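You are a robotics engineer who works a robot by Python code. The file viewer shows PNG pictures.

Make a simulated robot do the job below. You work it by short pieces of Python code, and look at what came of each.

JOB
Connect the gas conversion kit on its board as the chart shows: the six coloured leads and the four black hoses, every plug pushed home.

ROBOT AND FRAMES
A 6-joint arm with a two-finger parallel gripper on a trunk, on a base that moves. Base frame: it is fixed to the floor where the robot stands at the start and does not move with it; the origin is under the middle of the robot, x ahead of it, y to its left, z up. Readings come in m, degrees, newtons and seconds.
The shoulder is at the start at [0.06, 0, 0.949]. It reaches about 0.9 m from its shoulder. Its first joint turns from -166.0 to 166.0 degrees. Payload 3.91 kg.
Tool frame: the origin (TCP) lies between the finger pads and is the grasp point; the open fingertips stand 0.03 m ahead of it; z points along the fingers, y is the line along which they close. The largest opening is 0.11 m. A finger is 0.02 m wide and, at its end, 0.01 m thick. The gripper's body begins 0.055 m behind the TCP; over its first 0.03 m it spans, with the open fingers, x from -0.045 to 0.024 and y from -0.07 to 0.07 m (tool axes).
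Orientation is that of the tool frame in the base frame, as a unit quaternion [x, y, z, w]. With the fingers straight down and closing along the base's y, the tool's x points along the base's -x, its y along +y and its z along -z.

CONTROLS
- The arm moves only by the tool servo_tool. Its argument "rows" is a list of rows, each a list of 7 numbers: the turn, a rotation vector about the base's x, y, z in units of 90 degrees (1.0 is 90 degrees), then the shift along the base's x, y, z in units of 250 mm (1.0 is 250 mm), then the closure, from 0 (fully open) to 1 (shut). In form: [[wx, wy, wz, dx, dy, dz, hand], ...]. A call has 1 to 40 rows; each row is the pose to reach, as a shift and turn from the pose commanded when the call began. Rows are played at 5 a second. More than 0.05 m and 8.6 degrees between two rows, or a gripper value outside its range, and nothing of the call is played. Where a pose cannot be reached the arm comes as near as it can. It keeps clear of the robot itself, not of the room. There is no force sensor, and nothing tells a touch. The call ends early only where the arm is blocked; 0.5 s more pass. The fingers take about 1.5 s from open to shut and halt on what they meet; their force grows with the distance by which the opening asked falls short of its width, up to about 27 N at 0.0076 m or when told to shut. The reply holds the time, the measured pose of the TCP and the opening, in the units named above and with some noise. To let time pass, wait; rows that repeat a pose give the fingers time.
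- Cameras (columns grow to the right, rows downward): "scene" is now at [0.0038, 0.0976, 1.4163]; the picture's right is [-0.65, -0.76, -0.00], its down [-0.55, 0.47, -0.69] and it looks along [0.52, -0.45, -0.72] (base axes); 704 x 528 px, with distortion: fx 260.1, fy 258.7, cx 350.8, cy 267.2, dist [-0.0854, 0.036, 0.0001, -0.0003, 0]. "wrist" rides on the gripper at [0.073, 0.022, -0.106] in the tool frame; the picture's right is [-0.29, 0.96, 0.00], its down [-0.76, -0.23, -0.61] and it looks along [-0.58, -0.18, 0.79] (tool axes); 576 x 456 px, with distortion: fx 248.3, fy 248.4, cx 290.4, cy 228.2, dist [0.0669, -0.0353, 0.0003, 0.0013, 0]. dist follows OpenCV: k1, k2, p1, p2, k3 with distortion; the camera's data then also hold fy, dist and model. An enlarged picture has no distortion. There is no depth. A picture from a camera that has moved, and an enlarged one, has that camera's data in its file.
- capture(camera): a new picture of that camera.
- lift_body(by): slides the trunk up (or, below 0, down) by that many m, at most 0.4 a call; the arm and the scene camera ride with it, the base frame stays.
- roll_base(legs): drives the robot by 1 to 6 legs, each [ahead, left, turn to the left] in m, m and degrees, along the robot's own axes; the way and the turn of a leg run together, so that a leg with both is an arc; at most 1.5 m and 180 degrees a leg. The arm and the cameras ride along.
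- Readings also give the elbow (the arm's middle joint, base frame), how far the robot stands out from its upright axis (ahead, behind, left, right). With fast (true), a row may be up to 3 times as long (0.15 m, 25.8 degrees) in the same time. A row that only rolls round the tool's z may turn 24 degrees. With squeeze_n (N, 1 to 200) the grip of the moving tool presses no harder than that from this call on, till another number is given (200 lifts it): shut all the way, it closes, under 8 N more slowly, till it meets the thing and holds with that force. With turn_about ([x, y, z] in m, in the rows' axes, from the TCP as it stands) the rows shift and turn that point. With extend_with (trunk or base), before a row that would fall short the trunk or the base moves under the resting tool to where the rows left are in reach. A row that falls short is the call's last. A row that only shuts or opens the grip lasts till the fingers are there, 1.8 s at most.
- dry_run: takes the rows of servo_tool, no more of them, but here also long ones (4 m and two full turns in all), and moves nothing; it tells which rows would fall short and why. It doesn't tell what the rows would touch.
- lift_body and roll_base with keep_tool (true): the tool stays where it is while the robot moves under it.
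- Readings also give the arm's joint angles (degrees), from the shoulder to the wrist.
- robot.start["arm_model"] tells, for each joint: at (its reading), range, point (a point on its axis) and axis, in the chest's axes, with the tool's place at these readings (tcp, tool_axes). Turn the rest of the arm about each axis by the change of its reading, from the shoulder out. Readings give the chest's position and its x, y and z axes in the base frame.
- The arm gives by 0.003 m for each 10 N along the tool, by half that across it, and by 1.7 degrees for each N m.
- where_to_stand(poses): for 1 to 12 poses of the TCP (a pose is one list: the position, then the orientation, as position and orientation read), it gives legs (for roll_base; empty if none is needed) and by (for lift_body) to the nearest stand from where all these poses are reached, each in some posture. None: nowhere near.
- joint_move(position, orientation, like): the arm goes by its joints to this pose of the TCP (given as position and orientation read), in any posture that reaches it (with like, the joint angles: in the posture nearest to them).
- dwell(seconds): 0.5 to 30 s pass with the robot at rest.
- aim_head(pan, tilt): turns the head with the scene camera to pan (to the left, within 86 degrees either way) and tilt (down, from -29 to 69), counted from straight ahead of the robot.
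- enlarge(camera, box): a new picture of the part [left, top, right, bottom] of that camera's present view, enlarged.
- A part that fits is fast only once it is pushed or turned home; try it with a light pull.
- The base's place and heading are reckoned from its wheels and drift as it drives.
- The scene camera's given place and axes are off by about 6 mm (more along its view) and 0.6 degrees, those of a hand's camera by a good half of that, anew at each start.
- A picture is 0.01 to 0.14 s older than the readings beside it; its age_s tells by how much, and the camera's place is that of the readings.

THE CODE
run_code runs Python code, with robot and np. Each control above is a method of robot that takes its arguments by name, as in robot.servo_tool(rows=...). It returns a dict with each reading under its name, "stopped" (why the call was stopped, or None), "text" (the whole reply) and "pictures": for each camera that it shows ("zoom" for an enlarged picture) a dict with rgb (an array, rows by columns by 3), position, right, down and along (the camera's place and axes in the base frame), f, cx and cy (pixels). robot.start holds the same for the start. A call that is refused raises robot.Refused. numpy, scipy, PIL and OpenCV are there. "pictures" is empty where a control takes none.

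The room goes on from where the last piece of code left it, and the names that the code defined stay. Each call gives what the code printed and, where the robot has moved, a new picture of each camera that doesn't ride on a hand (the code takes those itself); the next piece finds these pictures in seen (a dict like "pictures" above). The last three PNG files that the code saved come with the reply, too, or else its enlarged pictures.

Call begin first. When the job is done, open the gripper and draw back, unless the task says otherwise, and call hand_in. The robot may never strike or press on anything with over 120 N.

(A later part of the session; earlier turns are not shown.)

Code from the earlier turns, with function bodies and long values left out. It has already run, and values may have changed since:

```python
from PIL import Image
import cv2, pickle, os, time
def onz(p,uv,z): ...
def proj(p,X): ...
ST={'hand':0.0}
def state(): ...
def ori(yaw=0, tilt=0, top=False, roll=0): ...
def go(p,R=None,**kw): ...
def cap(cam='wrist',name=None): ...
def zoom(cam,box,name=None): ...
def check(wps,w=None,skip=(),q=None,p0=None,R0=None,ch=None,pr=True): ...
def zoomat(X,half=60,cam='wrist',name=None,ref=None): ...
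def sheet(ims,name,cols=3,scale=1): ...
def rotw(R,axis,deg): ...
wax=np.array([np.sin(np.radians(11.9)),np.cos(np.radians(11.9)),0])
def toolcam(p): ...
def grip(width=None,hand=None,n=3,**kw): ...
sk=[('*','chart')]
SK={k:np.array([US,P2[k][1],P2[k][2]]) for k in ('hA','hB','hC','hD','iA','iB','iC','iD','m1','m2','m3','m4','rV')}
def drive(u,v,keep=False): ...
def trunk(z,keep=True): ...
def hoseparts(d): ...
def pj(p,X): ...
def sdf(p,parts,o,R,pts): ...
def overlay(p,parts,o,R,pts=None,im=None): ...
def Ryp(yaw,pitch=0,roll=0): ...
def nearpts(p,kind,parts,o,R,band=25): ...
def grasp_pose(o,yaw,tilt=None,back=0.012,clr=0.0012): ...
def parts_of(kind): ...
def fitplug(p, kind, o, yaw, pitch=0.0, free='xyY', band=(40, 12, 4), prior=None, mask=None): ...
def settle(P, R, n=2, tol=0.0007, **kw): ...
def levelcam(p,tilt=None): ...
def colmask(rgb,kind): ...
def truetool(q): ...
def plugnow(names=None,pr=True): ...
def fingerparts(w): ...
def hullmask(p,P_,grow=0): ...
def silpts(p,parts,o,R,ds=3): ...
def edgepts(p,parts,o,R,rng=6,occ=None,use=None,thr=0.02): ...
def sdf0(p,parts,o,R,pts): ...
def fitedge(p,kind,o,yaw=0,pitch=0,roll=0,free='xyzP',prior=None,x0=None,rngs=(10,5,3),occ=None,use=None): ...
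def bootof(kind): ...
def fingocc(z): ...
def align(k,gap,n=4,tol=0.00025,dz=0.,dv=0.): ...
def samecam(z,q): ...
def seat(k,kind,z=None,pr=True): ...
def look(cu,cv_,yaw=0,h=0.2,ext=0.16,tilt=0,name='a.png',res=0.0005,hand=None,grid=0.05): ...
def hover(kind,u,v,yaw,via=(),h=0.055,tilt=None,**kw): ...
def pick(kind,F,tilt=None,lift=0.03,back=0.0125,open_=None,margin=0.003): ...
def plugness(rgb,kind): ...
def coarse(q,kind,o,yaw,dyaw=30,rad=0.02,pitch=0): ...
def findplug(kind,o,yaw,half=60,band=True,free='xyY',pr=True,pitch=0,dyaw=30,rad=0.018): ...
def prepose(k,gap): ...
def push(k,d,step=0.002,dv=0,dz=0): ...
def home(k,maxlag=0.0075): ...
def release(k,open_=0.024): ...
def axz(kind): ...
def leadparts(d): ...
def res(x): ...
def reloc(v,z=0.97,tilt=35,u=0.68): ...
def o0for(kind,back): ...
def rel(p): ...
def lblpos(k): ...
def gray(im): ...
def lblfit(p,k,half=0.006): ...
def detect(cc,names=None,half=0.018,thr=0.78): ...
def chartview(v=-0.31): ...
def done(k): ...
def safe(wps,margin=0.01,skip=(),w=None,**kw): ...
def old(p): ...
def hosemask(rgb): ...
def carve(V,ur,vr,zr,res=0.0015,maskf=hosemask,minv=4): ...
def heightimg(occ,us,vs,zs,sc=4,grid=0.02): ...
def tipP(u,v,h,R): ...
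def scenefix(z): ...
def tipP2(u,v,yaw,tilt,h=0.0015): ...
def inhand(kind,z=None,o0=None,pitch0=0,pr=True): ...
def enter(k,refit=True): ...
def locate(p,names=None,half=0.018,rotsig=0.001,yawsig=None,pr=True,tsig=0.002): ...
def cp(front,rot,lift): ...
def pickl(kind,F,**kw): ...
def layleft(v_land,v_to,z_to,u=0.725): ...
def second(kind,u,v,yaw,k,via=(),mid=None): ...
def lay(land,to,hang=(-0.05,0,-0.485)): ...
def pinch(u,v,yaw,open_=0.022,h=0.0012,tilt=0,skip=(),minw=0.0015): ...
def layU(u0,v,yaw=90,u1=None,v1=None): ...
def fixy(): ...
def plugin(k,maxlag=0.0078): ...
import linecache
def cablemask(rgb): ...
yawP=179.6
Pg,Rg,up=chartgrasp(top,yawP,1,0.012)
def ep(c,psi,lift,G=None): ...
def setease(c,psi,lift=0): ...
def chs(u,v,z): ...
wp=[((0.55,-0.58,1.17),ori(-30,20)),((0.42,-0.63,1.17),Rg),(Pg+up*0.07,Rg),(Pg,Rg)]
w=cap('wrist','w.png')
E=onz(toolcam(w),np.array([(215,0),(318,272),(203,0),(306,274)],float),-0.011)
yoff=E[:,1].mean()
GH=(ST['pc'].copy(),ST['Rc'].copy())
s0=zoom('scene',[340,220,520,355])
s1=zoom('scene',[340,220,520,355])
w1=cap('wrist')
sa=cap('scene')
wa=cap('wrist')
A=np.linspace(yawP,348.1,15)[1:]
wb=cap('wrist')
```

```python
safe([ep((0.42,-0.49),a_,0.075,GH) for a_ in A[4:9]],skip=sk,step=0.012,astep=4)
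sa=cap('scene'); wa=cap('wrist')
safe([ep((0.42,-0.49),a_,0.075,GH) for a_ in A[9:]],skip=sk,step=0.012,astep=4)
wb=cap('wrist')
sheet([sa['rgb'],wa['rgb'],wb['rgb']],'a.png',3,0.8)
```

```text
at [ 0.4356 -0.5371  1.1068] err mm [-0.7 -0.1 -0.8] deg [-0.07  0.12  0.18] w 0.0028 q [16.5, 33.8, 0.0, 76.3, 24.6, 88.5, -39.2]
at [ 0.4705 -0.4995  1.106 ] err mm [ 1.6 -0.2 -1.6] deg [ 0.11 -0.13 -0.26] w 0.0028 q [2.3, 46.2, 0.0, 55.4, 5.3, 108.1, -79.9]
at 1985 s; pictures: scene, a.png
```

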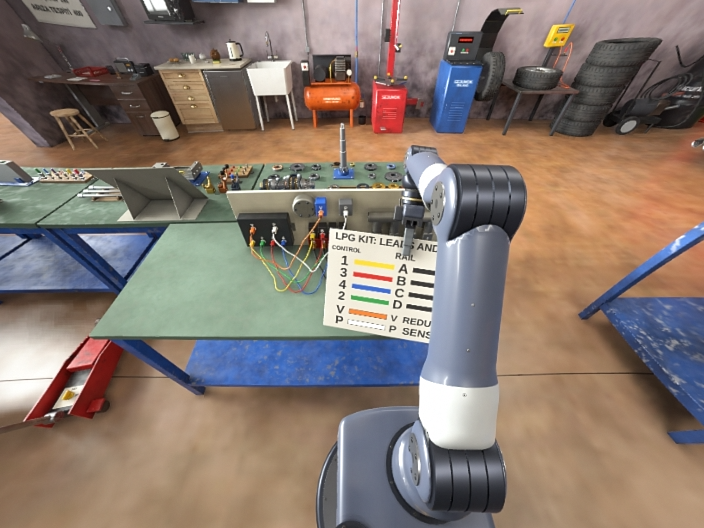

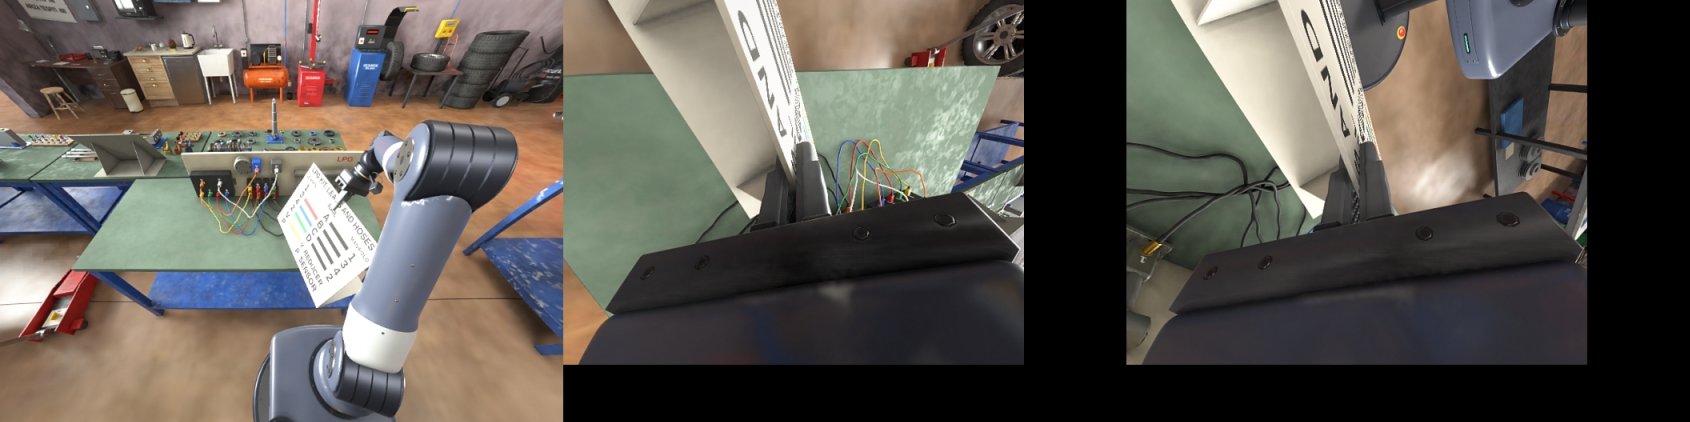

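```python
psi=348.1
safe([ep((0.405,-0.44),psi,0.045,GH)],skip=sk,step=0.012,astep=4)
drive(0.015,-0.38,keep=True)
wp=[ep((0.405,-0.325),psi,0.03,GH),ep((0.405,-0.325),psi,0.012,GH)]
check(wp+[ep((0.405,-0.325),psi,0.0,GH),ep((0.565,-0.32),psi,0.0,GH)],skip=sk)
safe(wp,skip=sk,step=0.012,astep=4); state()
w=cap('wrist'); x=locate(w,half=0.024)
sheet([w['rgb'],zoom('scene',[250,170,490,350])['rgb']],'a.png',2,1.2)
```

```text
at [ 0.4556 -0.4502  1.0763] err mm [ 1.7 -0.9 -1.3] deg [-0.05  0.19 -0.14] w 0.0028 q [-2.8, 45.6, 0.0, 61.9, 7.6, 102.0, -75.4]
base [ 0.0098 -0.3799  0.0881] None tool [ 0.4512 -0.4469  1.0772]
sim ok maxerr 0.0000 min [ -3.  36.   0.  34.   1.  89. -88.] max [ 10.  65.   0.  81.   8. 111. -74.] end [ -3.  65.   0.  34.   8. 111. -74.] maxstep 7.0
  clear mm [('body-plugsP', 57), ('body-red', 59), ('body-plugrV', 87), ('body-board', 92)]
at [ 0.4549 -0.3372  1.0436] err mm [ 1.  -2.9 -1. ] deg [-0.13  0.27 -0.12] w 0.0028 q [-2.9, 39.0, 0.0, 79.9, 7.5, 90.8, -76.9]
locate ['LhB', 'LhC'] shift mm [ 0.7 -2.3 -0.4] deg [-0.01 -0.   -0.01] rms 0.14
at 1995 s; pictures: scene, a.png
```

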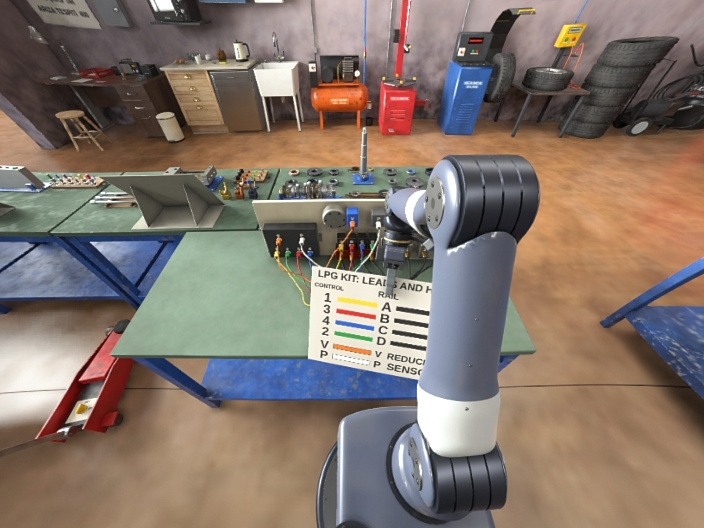

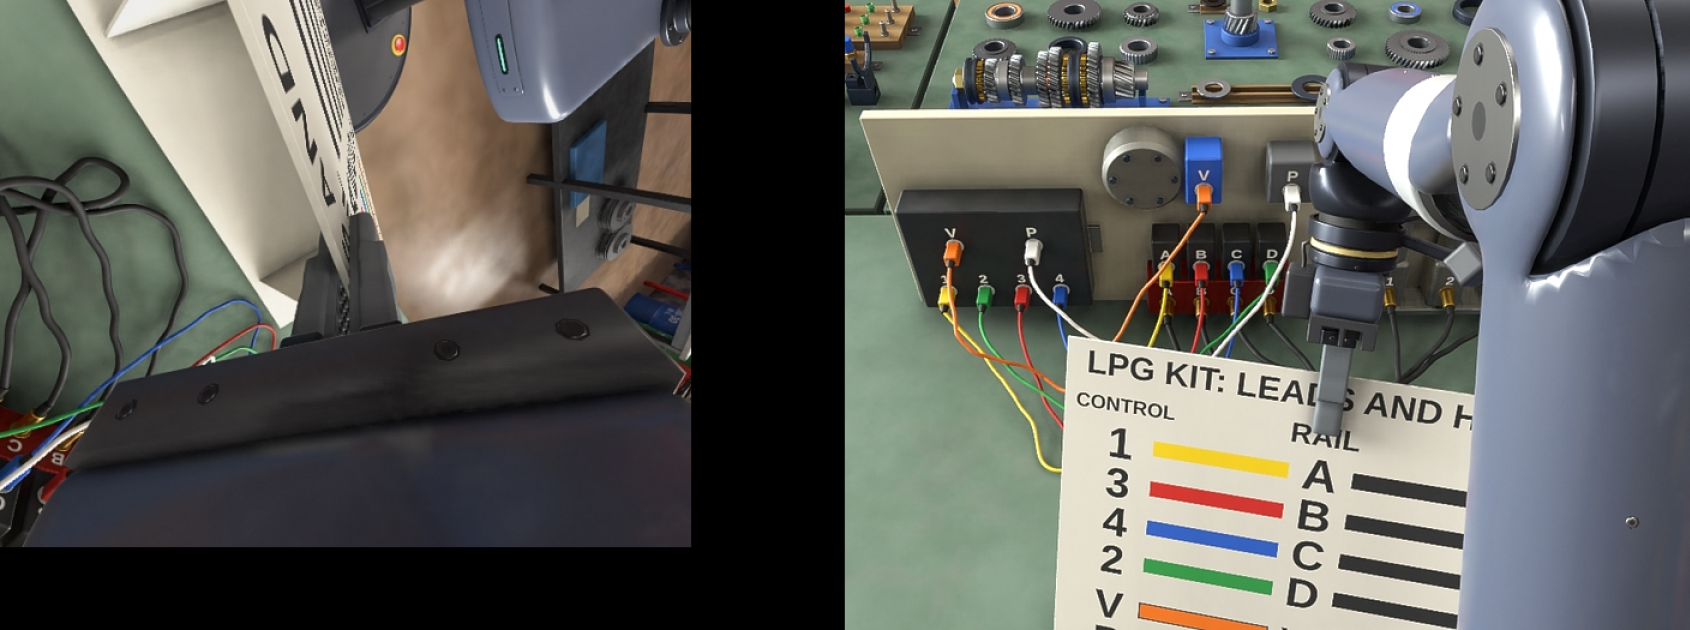

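```python
safe([ep((0.405,-0.325),psi,0.004,GH)],skip=sk,step=0.004,quiet=True); safe([ep((0.405,-0.325),psi,0.0,GH)],skip=sk,step=0.0015)
ims=[cap('wrist')['rgb']]
for cu in (0.435,0.46):
    safe([ep((cu,-0.325),psi,0.0,GH)],skip=sk,step=0.004); ims.append(cap('wrist')['rgb'])
sheet(ims,'a.png',3,1.0)
```

```text
at [ 0.4549 -0.3368  1.0327] err mm [ 1.  -2.5  0.1] deg [-0.13  0.27 -0.12] w 0.0028 q [-2.9, 39.9, 0.0, 80.5, 7.5, 89.2, -77.1]
at [ 0.4848 -0.3362  1.0342] err mm [ 0.8 -1.9  1.6] deg [-0.01  0.2   0.01] w 0.0028 q [-2.8, 43.8, 0.0, 73.5, 7.4, 92.3, -76.9]
at [ 0.5101 -0.3372  1.0318] err mm [ 1.2 -2.9 -0.8] deg [0.52 1.13 0.03] w 0.0028 q [-2.6, 47.8, 0.0, 66.7, 7.8, 96.1, -76.8]
at 2000 s; pictures: scene, a.png
```

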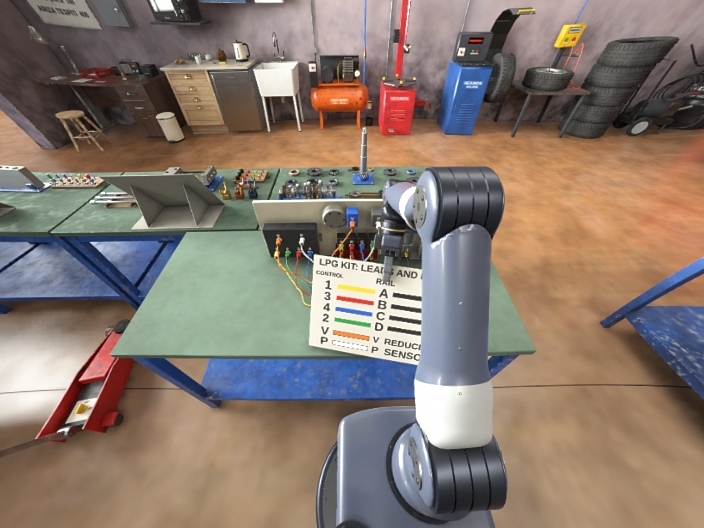

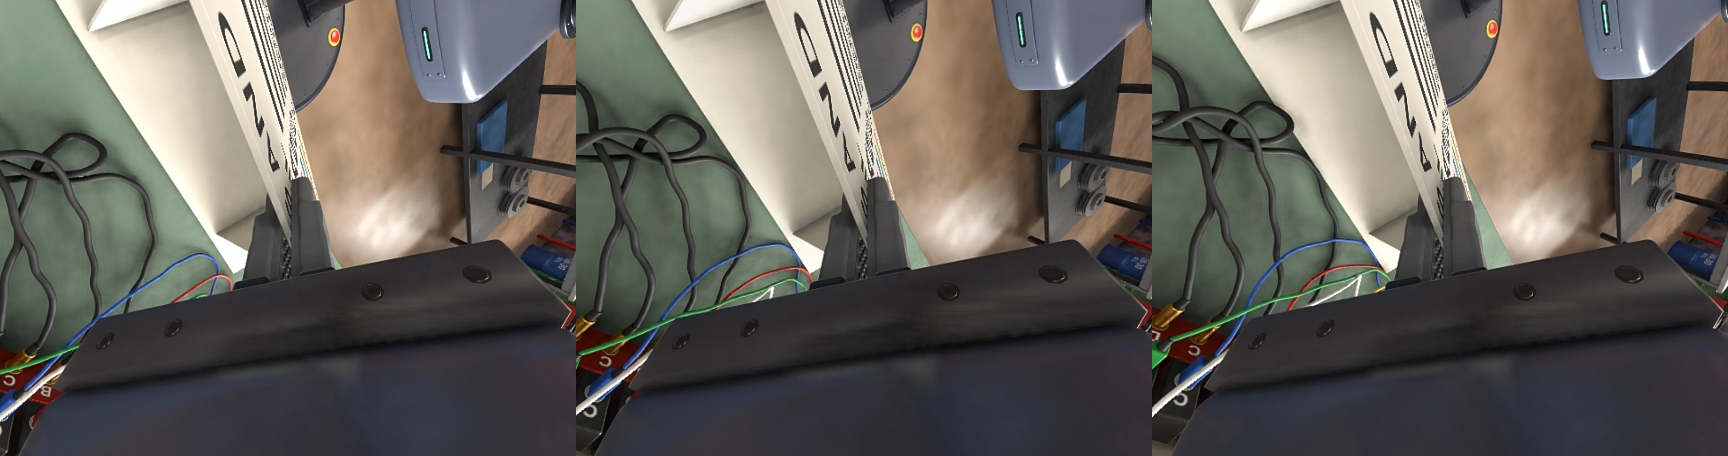

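```python
ims=[]
for cu in (0.478,0.496,0.514):
    safe([ep((cu,-0.325),psi,0.0008,GH)],skip=sk,step=0.004); ims.append(cap('wrist')['rgb'])
sheet(ims,'a.png',3,1.0)
s=zoom('scene',[250,180,450,330],); Image.fromarray(s['rgb']).resize((1056,792)).save('b.png')
```

```text
at [ 0.5281 -0.3336  1.033 ] err mm [ 1.2  0.7 -0.4] deg [-0.11 -0.01  0.23] w 0.0028 q [-2.7, 49.6, 0.0, 62.6, 7.2, 97.1, -76.5]
at [ 0.5468 -0.3351  1.0333] err mm [ 1.9 -0.8 -0.1] deg [-0.11 -0.01  0.23] w 0.0028 q [-2.5, 52.3, 0.0, 57.5, 7.2, 99.5, -76.2]
at [ 0.5639 -0.3338  1.0332] err mm [ 1.   0.5 -0.2] deg [-0.03  0.17 -0.05] w 0.0028 q [-2.5, 55.2, 0.0, 52.1, 7.4, 102.1, -75.9]
at 2005 s; pictures: scene, a.png, b.png
```

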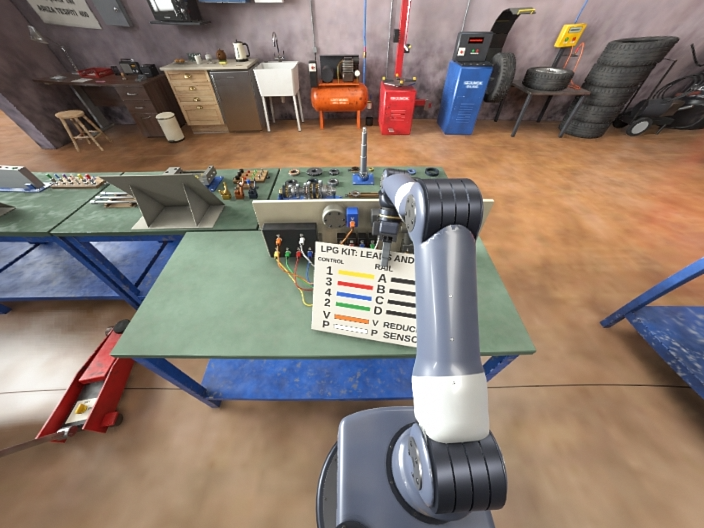

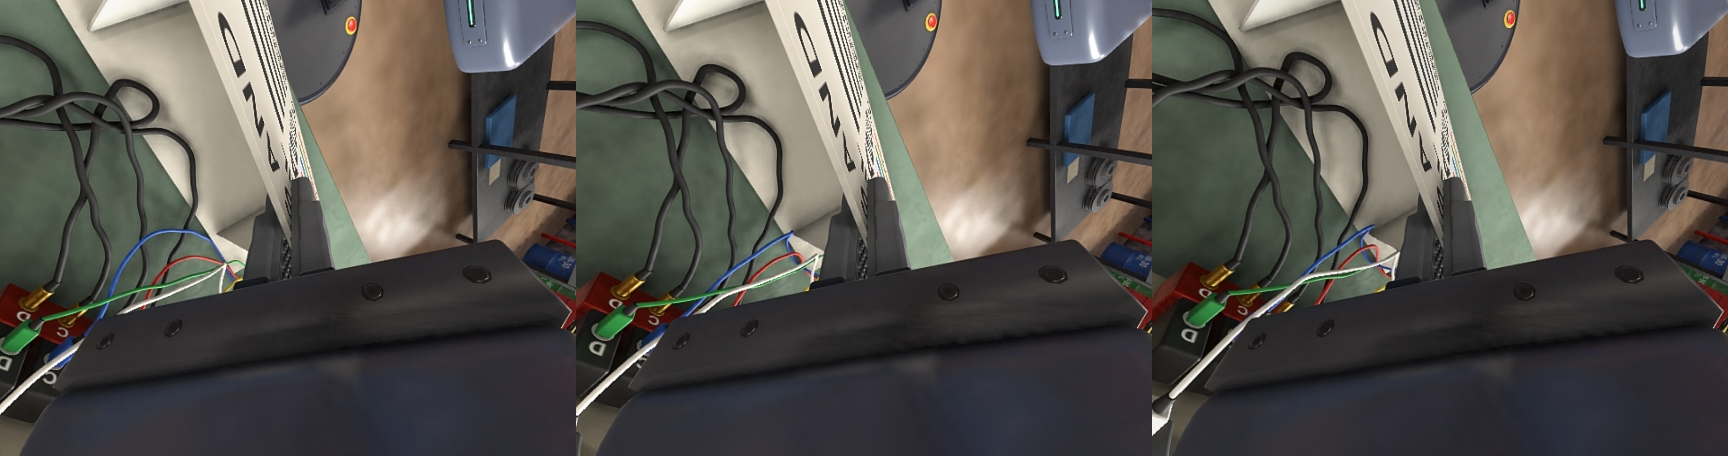

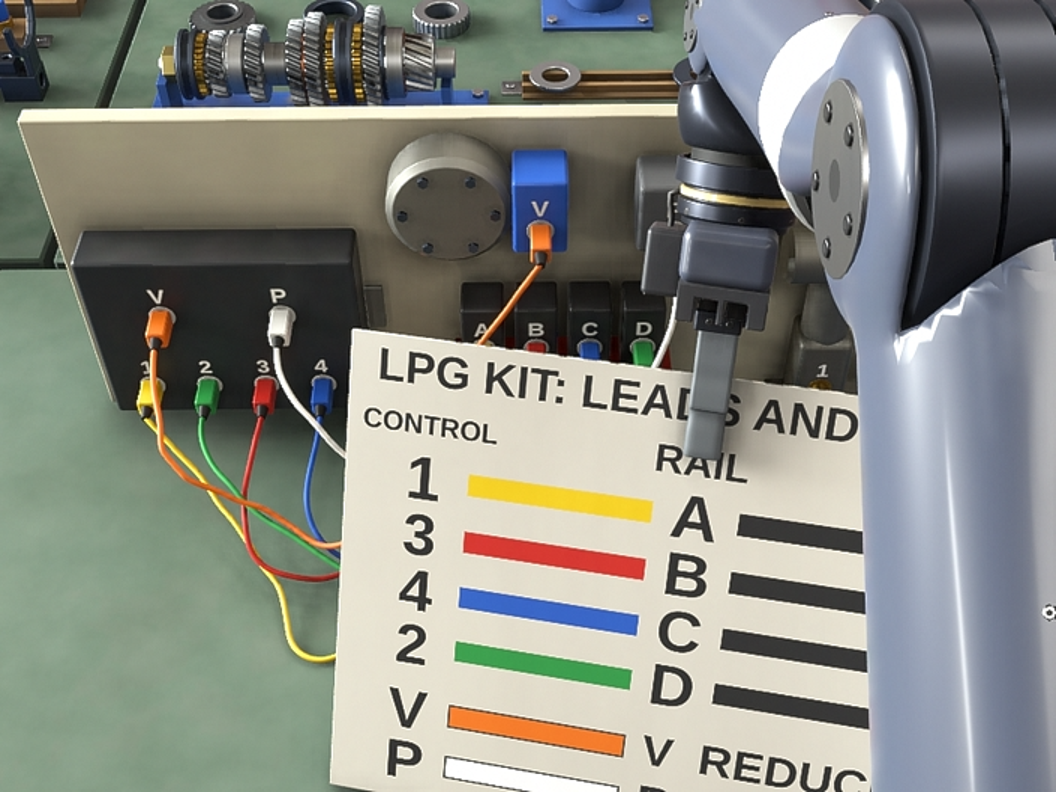

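```python
ims=[]
for cu,cv_ in ((0.527,-0.325),(0.539,-0.324),(0.550,-0.323)):
    safe([ep((cu,cv_),psi,0.0008,GH)],skip=sk,step=0.003); ims.append(cap('wrist')['rgb'])
sheet(ims,'a.png',3,1.0)
s=zoom('scene',[250,180,450,330],); Image.fromarray(s['rgb']).resize((1056,792)).save('b.png')
```

```text
at [ 0.5762 -0.3356  1.0327] err mm [ 0.3 -1.3 -0.7] deg [ 0.06  0.1  -0.07] w 0.0028 q [-2.5, 57.4, 0.0, 48.0, 7.5, 104.1, -75.6]
at [ 0.5883 -0.3346  1.0345] err mm [ 0.4 -1.3  1.1] deg [ 0.06  0.1  -0.07] w 0.0028 q [-2.4, 59.5, 0.0, 43.8, 7.6, 106.1, -75.4]
at [ 0.5995 -0.3324  1.0333] err mm [ 0.6 -0.1 -0.1] deg [ 0.08  0.12 -0.02] w 0.0028 q [-2.4, 61.6, 0.0, 39.9, 7.7, 107.9, -75.1]
at 2009 s; pictures: scene, a.png, b.png
```

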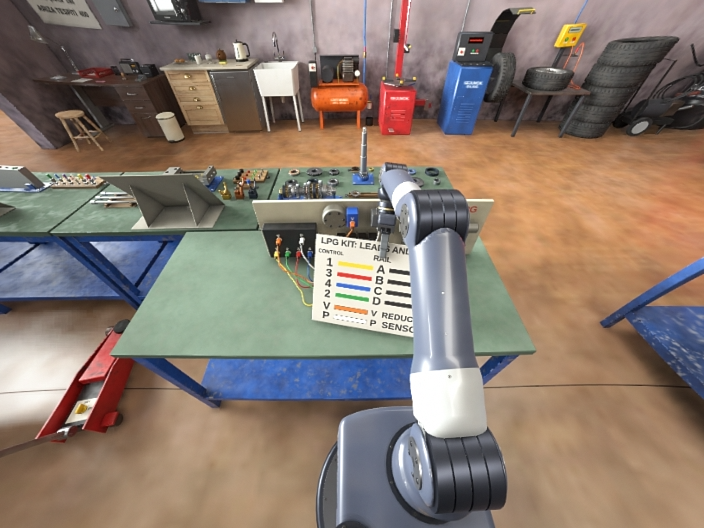

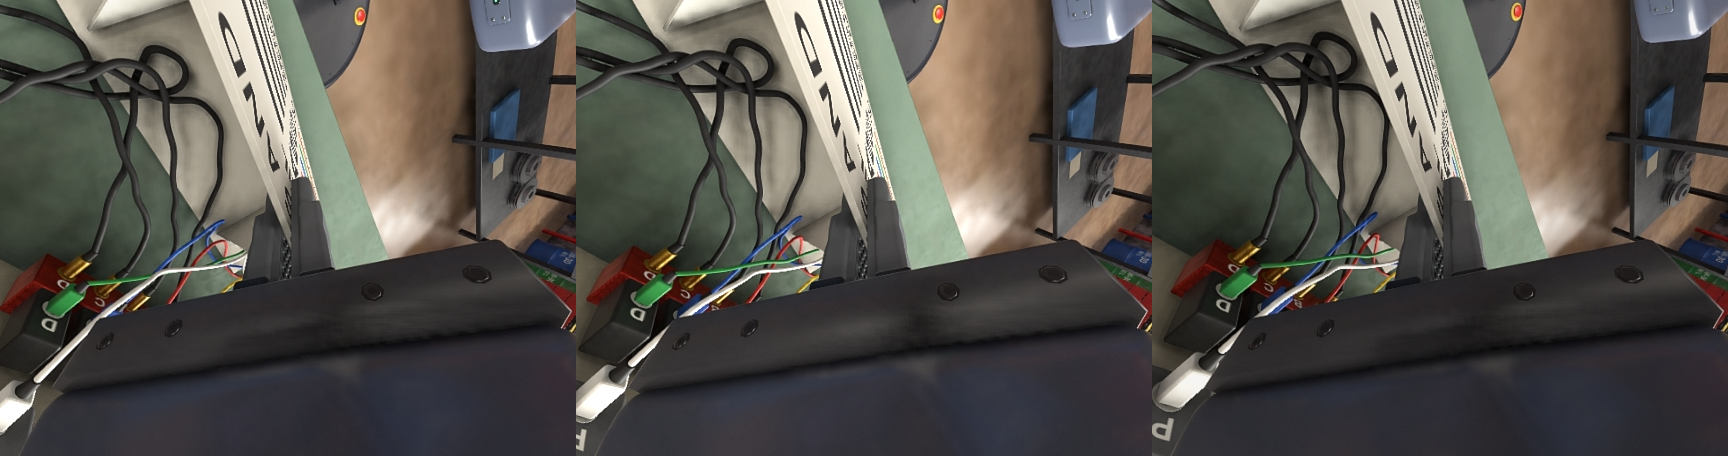

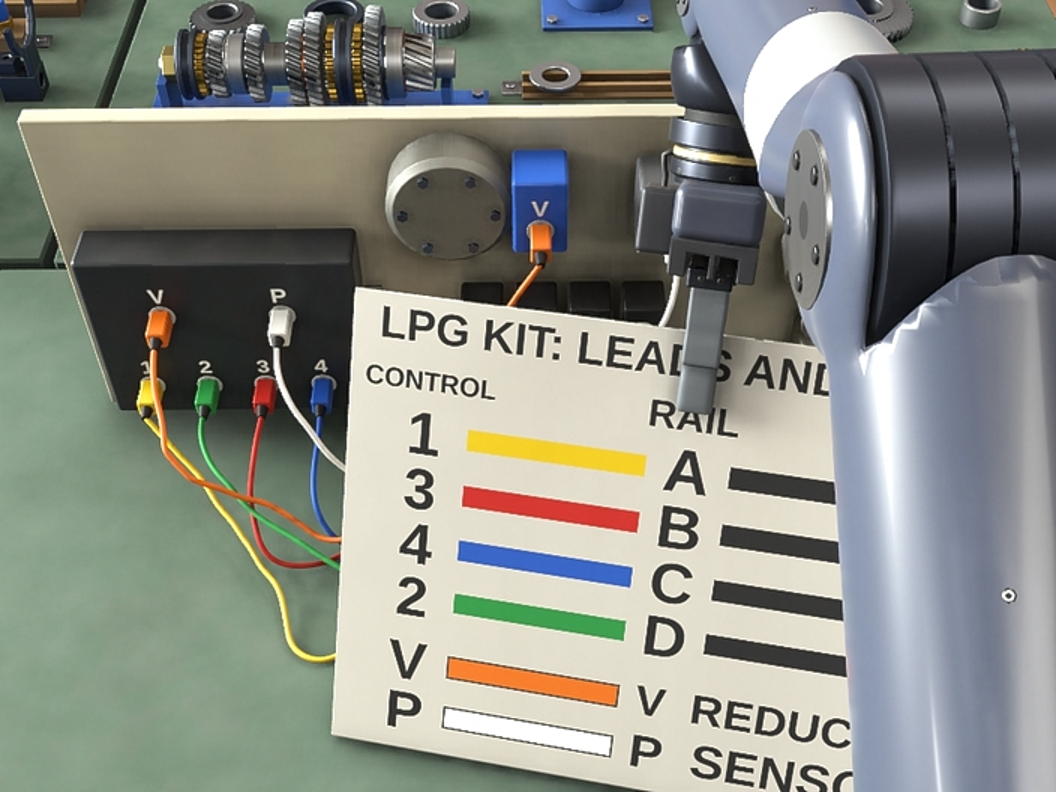

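```python
safe([ep((0.558,-0.321),psi,0.0008,GH)],skip=sk,step=0.003)
safe([ep((0.557,-0.321),psi,-0.0005,GH)],skip=sk,step=0.001)
w0=cap('wrist'); s0=zoom('scene',[280,210,440,330])
grip(0.014,n=3); robot.dwell(seconds=1); w1=cap('wrist')
grip(0.05,n=4); robot.dwell(seconds=4); state(); w2=cap('wrist'); s1=zoom('scene',[280,210,440,330])
sheet([w0['rgb'],w1['rgb'],w2['rgb']],'a.png',3,1.0); sheet([s0['rgb'],s1['rgb']],'b.png',2,1.0)
```

```text
at [ 0.6092 -0.3305  1.0322] err mm [ 2.3 -0.2 -1.2] deg [ 0.08  0.12 -0.02] w 0.0028 q [-2.6, 63.2, 0.0, 36.8, 7.8, 109.4, -74.7]
at [ 0.6069 -0.3322  1.0335] err mm [ 1.  -1.9  1.4] deg [ 0.06  0.1  -0.07] w 0.0028 q [-2.6, 63.0, 0.0, 37.3, 7.8, 109.0, -74.8]
at 2019 s; pictures: scene, a.png, b.png
```

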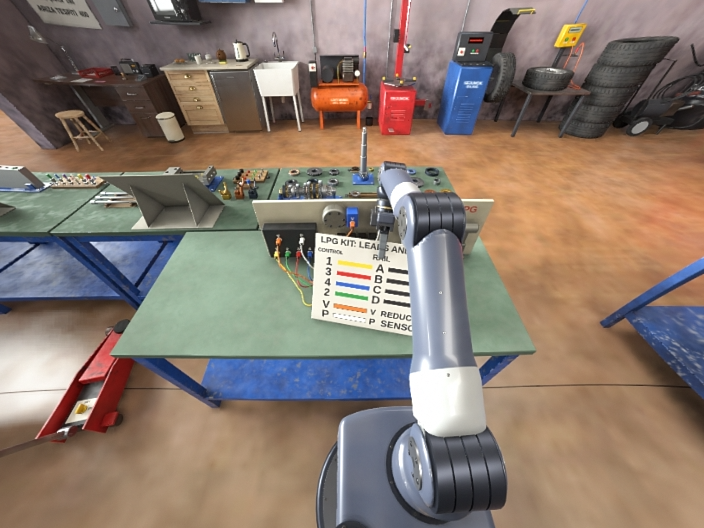

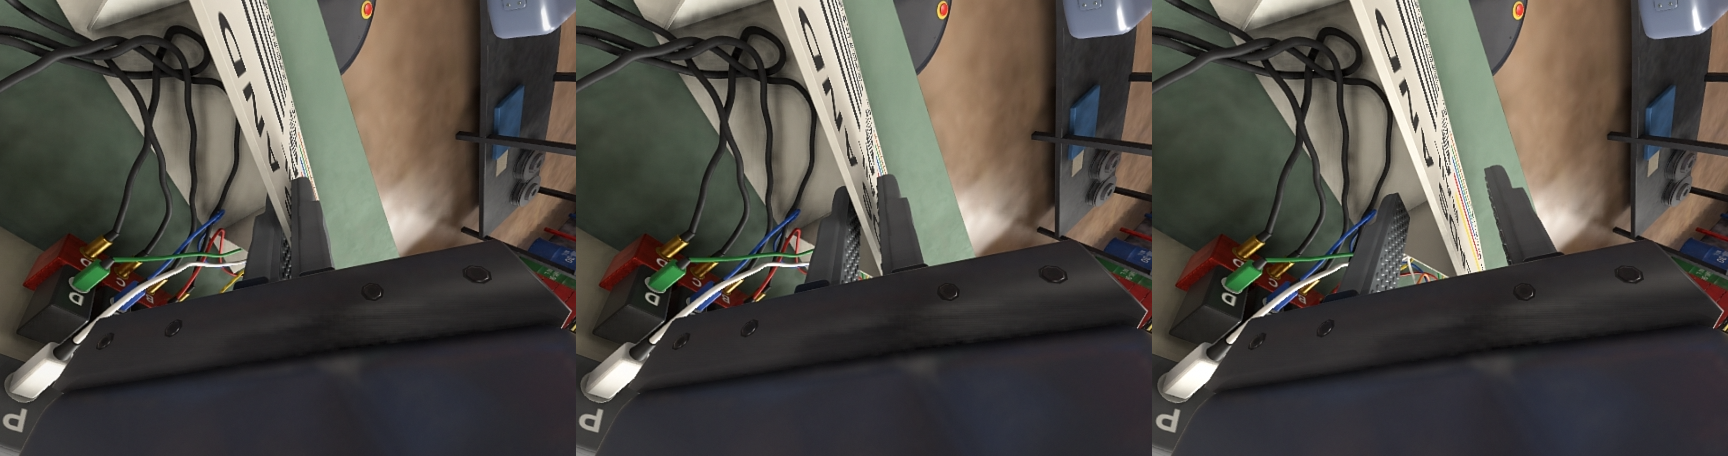

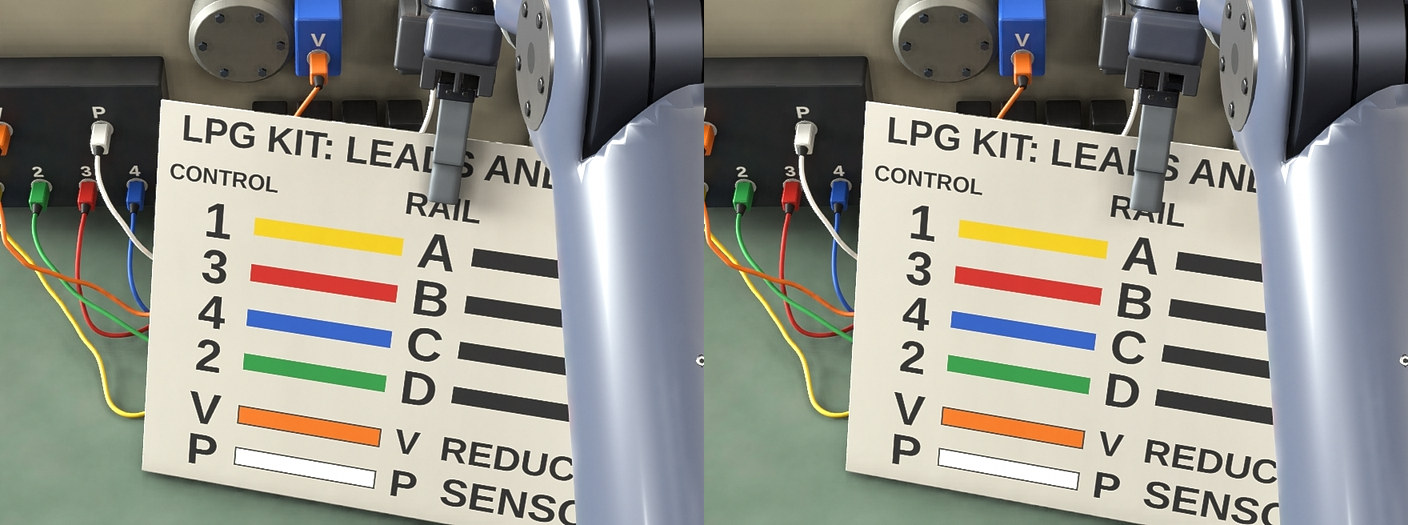

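```python
setease((0.557,-0.322),psi)
P1,R1=ST['pc'].copy(),ST['Rc'].copy()
wp=[(P1+[0.006,0,0.02],rotw(R1,wax,-10)),(P1+[0.01,0,0.07],rotw(R1,wax,-22)),((0.58,-0.33,1.17),rotw(R1,wax,-30))]
check(wp,w=0.10)
grip(0.10,n=4)
safe(wp[:2],step=0.012,astep=4,w=0.10); safe(wp[2:],w=0.10)
w=cap('wrist','w.png')
```

```text
sim ok maxerr 0.0000 min [ -6.  34.   0.  37.   0.  87. -75.] max [ -3.  63.   0.  60.   8. 109. -72.] end [ -6.  34.   0.  60.   0.  87. -72.] maxstep 4.0
  clear mm [('fing-chart', 35), ('fing-chartgus2', 38), ('body-chart', 56), ('fing-plugsP', 65)]
at [ 0.6176 -0.3308  1.1014] err mm [ 1.6 -0.5 -0.7] deg [ 0.17  0.14 -0.14] w 0.1001 q [-4.3, 47.2, 0.0, 50.0, 2.6, 90.8, -73.8]
at [ 0.582  -0.3294  1.1702] err mm [2.  0.6 0.2] deg [ 0.17 -0.2  -0.1 ] w 0.1001 q [-5.8, 34.0, 0.0, 59.5, 0.2, 86.5, -72.1]
at 2024 s; pictures: scene, w.png
```

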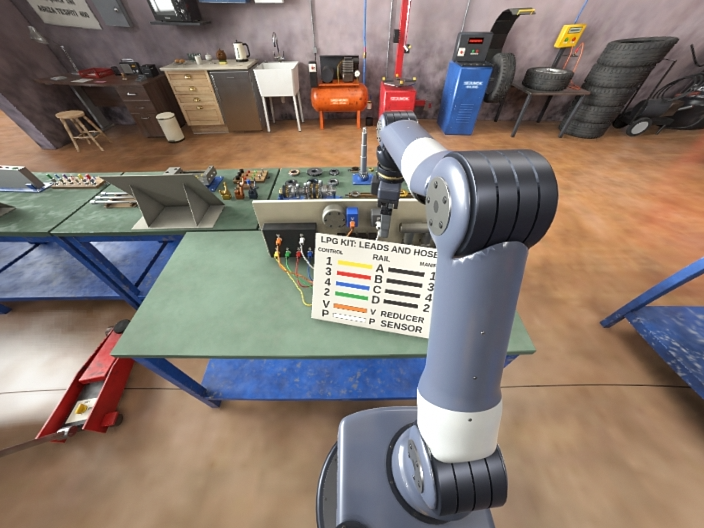

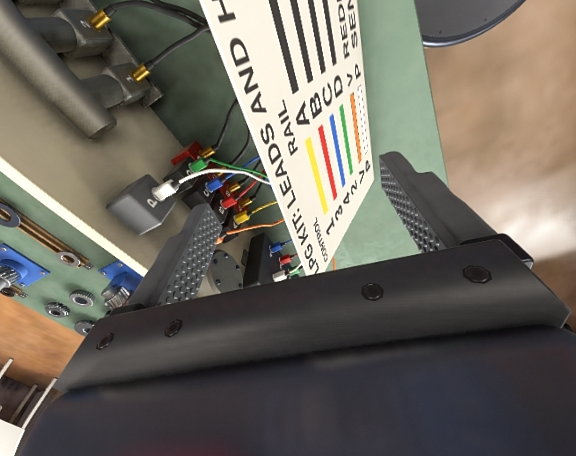

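```python
KIND=dict(c1='yellow',iA='yellow',c3='red',iB='red',c4='blue',iC='blue',c2='green',iD='green',cV='orange',rV='orange',cP='white',sP='white')
FIN={}
def inspectgroup(P_,R_,keys):
    safe([(P_,R_)],hand=0.0,w=0.11,quiet=True); state(); robot.dwell(seconds=0.5); ref=cap('wrist')
    cen=np.mean([SK[k] for k in keys],0)
    p=zoomat(cen,150,ref=ref); o=locate(p,[],half=0.022)
    for k in keys:
        kind=KIND.get(k,'hose')
        z=zoomat(SK[k]+[-0.012,0,0],48,ref=ref); q=samecam(z,o[0])
        F=fitedge(q,kind,SK[k]+[-0.0003,0,0],free='xyz' if kind=='hose' else 'xyzR',prior=[0.01,0.0003,0.0001,0,0,0.3],rngs=(8,5,3),use=[0])
        if F is None: print(k,'no fit'); FIN[k]=z['rgb']; continue
        print('seat',k,np.round((F['o']-SK[k])*1000,2),'n',F['n'],'med %.2f'%F['med'])
        c=proj(q,SK[k]+[-0.012,0,0]).astype(int); im=z['rgb'][max(c[1]-100,0):c[1]+100,max(c[0]-80,0):c[0]+80][::-1,::-1]
        im=cv2.resize(im,(320,400),interpolation=cv2.INTER_CUBIC); cv2.putText(im,k,(5,25),0,0.8,(255,0,255),2); FIN[k]=im
safe([((0.62,-0.45,1.18),ori(40,0))],quiet=True)
inspectgroup((0.70,-0.53,1.08),ori(0,0),['m1','m2'])
inspectgroup((0.69,-0.66,1.06),ori(0,0),['m3','m4'])
safe([((0.69,-0.5,1.13),ori(0,0))],quiet=True)
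inspectgroup((0.715,-0.31,1.12),ori(0,0),['hC','hD','iC','iD','sP'])
sheet([FIN[k] for k in ['m1','m2','m3','m4','hC','hD','iC','iD','sP']],'a.png',5,1.0)
```

```text
locate ['LhD', 'Lm1', 'Lm2', 'Lm3', 'Lm4'] shift mm [ 0.3 -0.8  0. ] deg [ 0.   -0.   -0.03] rms 0.36
Traceback (most recent call last):
  File "code192", line 16, in <module>
    inspectgroup((0.70,-0.53,1.08),ori(0,0),['m1','m2'])
    ~~~~~~~~~~~~^^^^^^^^^^^^^^^^^^^^^^^^^^^^^^^^^^^^^^^^
  File "code192", line 10, in inspectgroup
    F=fitedge(q,kind,SK[k]+[-0.0003,0,0],free='xyz' if kind=='hose' else 'xyzR',prior=[0.01,0.0003,0.0001,0,0,0.3],rngs=(8,5,3),use=[0])
  File "code45", line 7, in fitedge
    R_=Ryp(*x[3:]); oc=hullmask(p,bootof(kind)@R_.T+x[:3],5)
                                  ~~~~~~^^^^^^
  File "code45", line 19, in bootof
    def bootof(kind): return boot(HD) if kind=='hose' else rev([(-LD[0],0.0045),(-LD[0]-0.011,0.003)])
                             ~~~~^^^^
TypeError: 'numpy.ndarray' object is not callable
at 2028 s; pictures: scene, 2794_zoom.png, 2795_zoom.png
```

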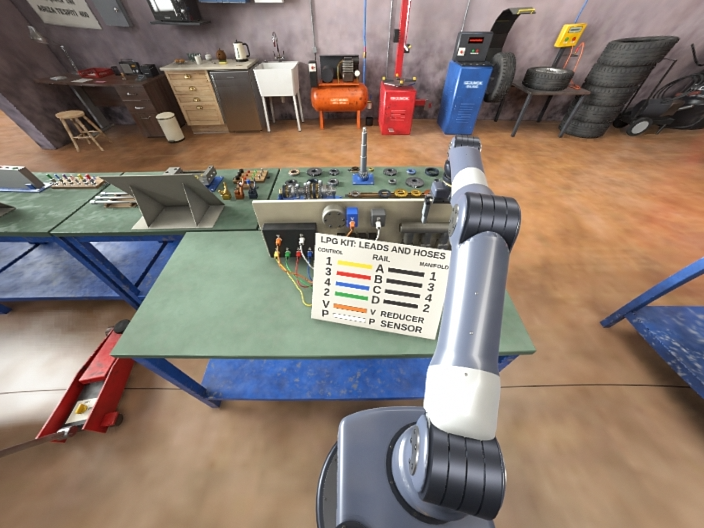

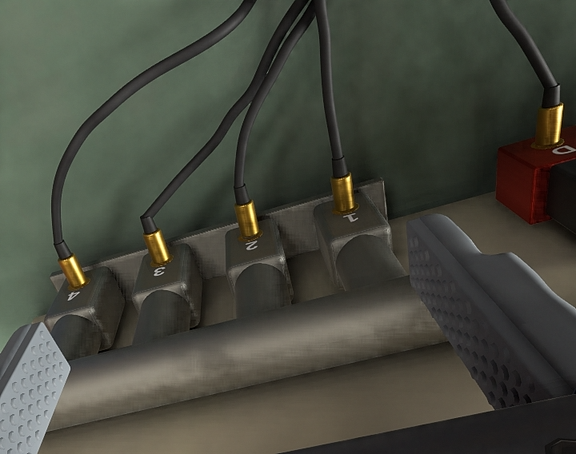

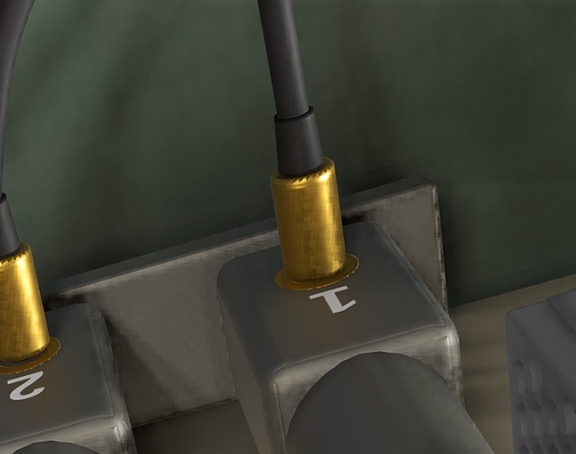

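```python
src=None
for i in range(1,200):
    L=linecache.getlines('code%d'%i)
    for j,l in enumerate(L):
        if l.startswith('def boot('):
            k=j+1
            while k<len(L) and L[k].startswith((' ','\t')): k+=1
            src=''.join(L[j:k])
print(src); exec(src,globals())
inspectgroup((0.70,-0.53,1.08),ori(0,0),['m1','m2'])
inspectgroup((0.69,-0.66,1.06),ori(0,0),['m3','m4'])
safe([((0.69,-0.5,1.13),ori(0,0))],quiet=True)
inspectgroup((0.715,-0.31,1.12),ori(0,0),['hC','hD','iC','iD','sP'])
sheet([FIN[k] for k in ['m1','m2','m3','m4','hC','hD','iC','iD','sP']],'a.png',5,1.0)
```

```text
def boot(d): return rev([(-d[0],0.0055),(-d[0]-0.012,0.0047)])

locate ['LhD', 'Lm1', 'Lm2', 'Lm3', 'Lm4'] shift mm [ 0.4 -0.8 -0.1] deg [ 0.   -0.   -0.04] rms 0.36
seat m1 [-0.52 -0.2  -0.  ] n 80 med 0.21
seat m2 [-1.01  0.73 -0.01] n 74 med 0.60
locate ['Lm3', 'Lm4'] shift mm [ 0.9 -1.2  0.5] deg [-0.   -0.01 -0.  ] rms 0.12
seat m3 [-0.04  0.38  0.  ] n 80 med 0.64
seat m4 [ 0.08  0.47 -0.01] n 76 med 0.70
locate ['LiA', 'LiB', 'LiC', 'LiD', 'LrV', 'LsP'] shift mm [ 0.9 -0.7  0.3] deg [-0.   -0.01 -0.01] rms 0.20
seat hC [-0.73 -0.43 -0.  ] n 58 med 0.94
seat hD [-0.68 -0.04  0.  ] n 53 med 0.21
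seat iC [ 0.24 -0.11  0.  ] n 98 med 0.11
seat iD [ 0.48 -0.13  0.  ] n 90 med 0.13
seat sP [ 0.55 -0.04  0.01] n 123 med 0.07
at 2037 s; pictures: scene, a.png
```

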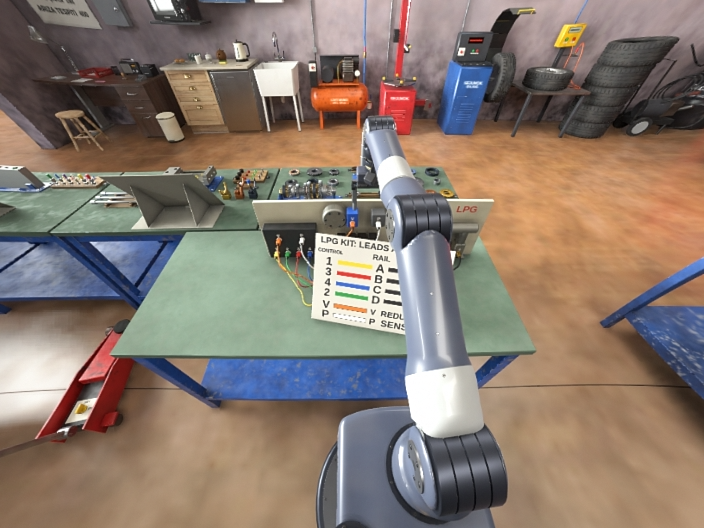

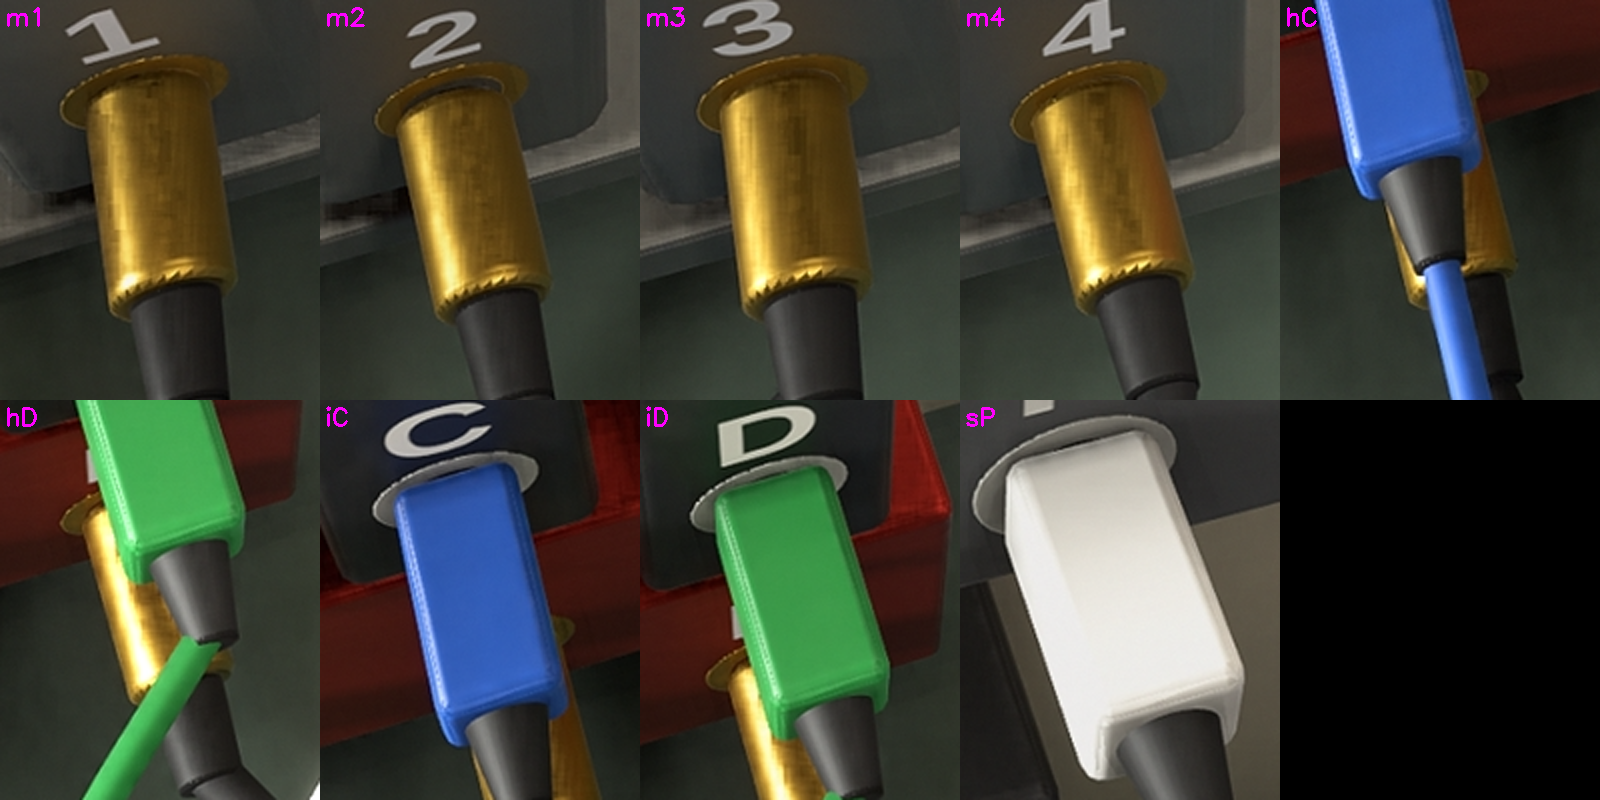

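```python
print({k:np.round(SK[k],4) for k in ['m1','m2','m3','m4']})
safe([((0.70,-0.45,1.13),ori(0,0)),((0.70,-0.60,1.08),ori(30,0))],quiet=True)
cands=[((0.72,-0.57,0.96),ori(60,10)),((0.715,-0.58,0.95),ori(45,15)),((0.71,-0.56,0.95),ori(80,10)),((0.72,-0.60,0.95),ori(20,12))]
for c_ in cands: check([c_],w=0.08)
```

```text
{'m1': array([ 0.774 , -0.4614,  0.8352]), 'm2': array([ 0.774 , -0.5315,  0.8352]), 'm3': array([ 0.774 , -0.6014,  0.8352]), 'm4': array([ 0.774 , -0.6715,  0.8354])}
sim ok maxerr 0.0000 min [ 19.  68.   0.  14.   0.  80. -81.] max [ 19.  73.   0.  26.  10.  98. -49.] end [ 19.  73.   0.  26.  10.  80. -81.] maxstep 4.0
  clear mm [('fing-man', -4), ('body-board', 29), ('body-man', 31), ('fing-board', 42)]
sim ok maxerr 0.0000 min [ 19.  67.   0.  14.   0.  70. -71.] max [ 21.  70.   0.  34.  15.  98. -49.] end [ 21.  70.   0.  34.  15.  70. -71.] maxstep 5.0
  clear mm [('fing-man', 9), ('body-man', 29), ('body-board', 46), ('fing-board', 55)]
sim ok maxerr 0.0000 min [  19.   68.    0.   14.    0.   82. -100.] max [ 19.  74.   0.  27.  10.  98. -49.] end [  19.   74.    0.   26.   10.   82. -100.] maxstep 4.0
  clear mm [('fing-man', 3), ('body-man', 20), ('body-board', 35), ('fing-board', 49)]
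sim ok maxerr 0.0000 min [ 19.  67.   0.  14.   0.  67. -49.] max [ 21.  70.   0.  34.   9.  98. -44.] end [ 21.  70.   0.  34.   9.  67. -44.] maxstep 5.0
  clear mm [('fing-man', 20), ('body-man', 33), ('body-board', 50), ('cam-chart', 58)]
at 2039 s; pictures: scene
```

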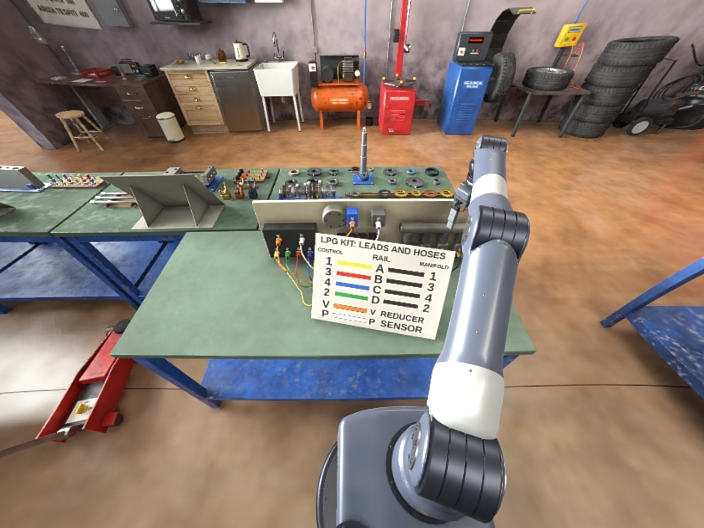

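```python
def closeup(k,kind='hose',half=48):
    state(); ref=cap('wrist')
    p=zoomat(SK[k],150,ref=ref); o=locate(p,[],half=0.022)
    z=zoomat(SK[k]+[-0.012,0,0],half,ref=ref); q=samecam(z,o[0])
    F=fitedge(q,kind,SK[k]+[-0.0003,0,0],free='xyz' if kind=='hose' else 'xyzR',prior=[0.01,0.0003,0.0001,0,0,0.3],rngs=(8,5,3),use=[0])
    if F: print('seat',k,np.round((F['o']-SK[k])*1000,2),'n',F['n'],'med %.2f'%F['med'])
    return z,F
safe([((0.715,-0.565,0.96),ori(20,8))],hand=1-0.08/0.11,w=0.11,quiet=True); robot.dwell(seconds=0.5)
R_=[closeup(k) for k in ('m1','m2','m3')]
sheet([r[0]['rgb'][::-1,::-1] for r in R_],'a.png',3,1.0)
```

```text
locate ['LhD', 'Lm2', 'Lm3'] shift mm [-0.7 -0.9 -0.4] deg [-0.    0.   -0.01] rms 0.14
seat m1 [ 0.07 -0.35 -0.02] n 59 med 0.23
locate ['Lm2', 'Lm3', 'Lm4'] shift mm [-1.1 -0.9 -0.1] deg [-0.    0.   -0.01] rms 0.12
seat m2 [0.76 0.66 0.02] n 96 med 1.14
locate ['Lm2', 'Lm3', 'Lm4'] shift mm [-1.1 -0.9 -0.1] deg [ 0.    0.   -0.01] rms 0.15
seat m3 [ 0.05  0.42 -0.  ] n 107 med 0.89
at 2042 s; pictures: scene, a.png
```

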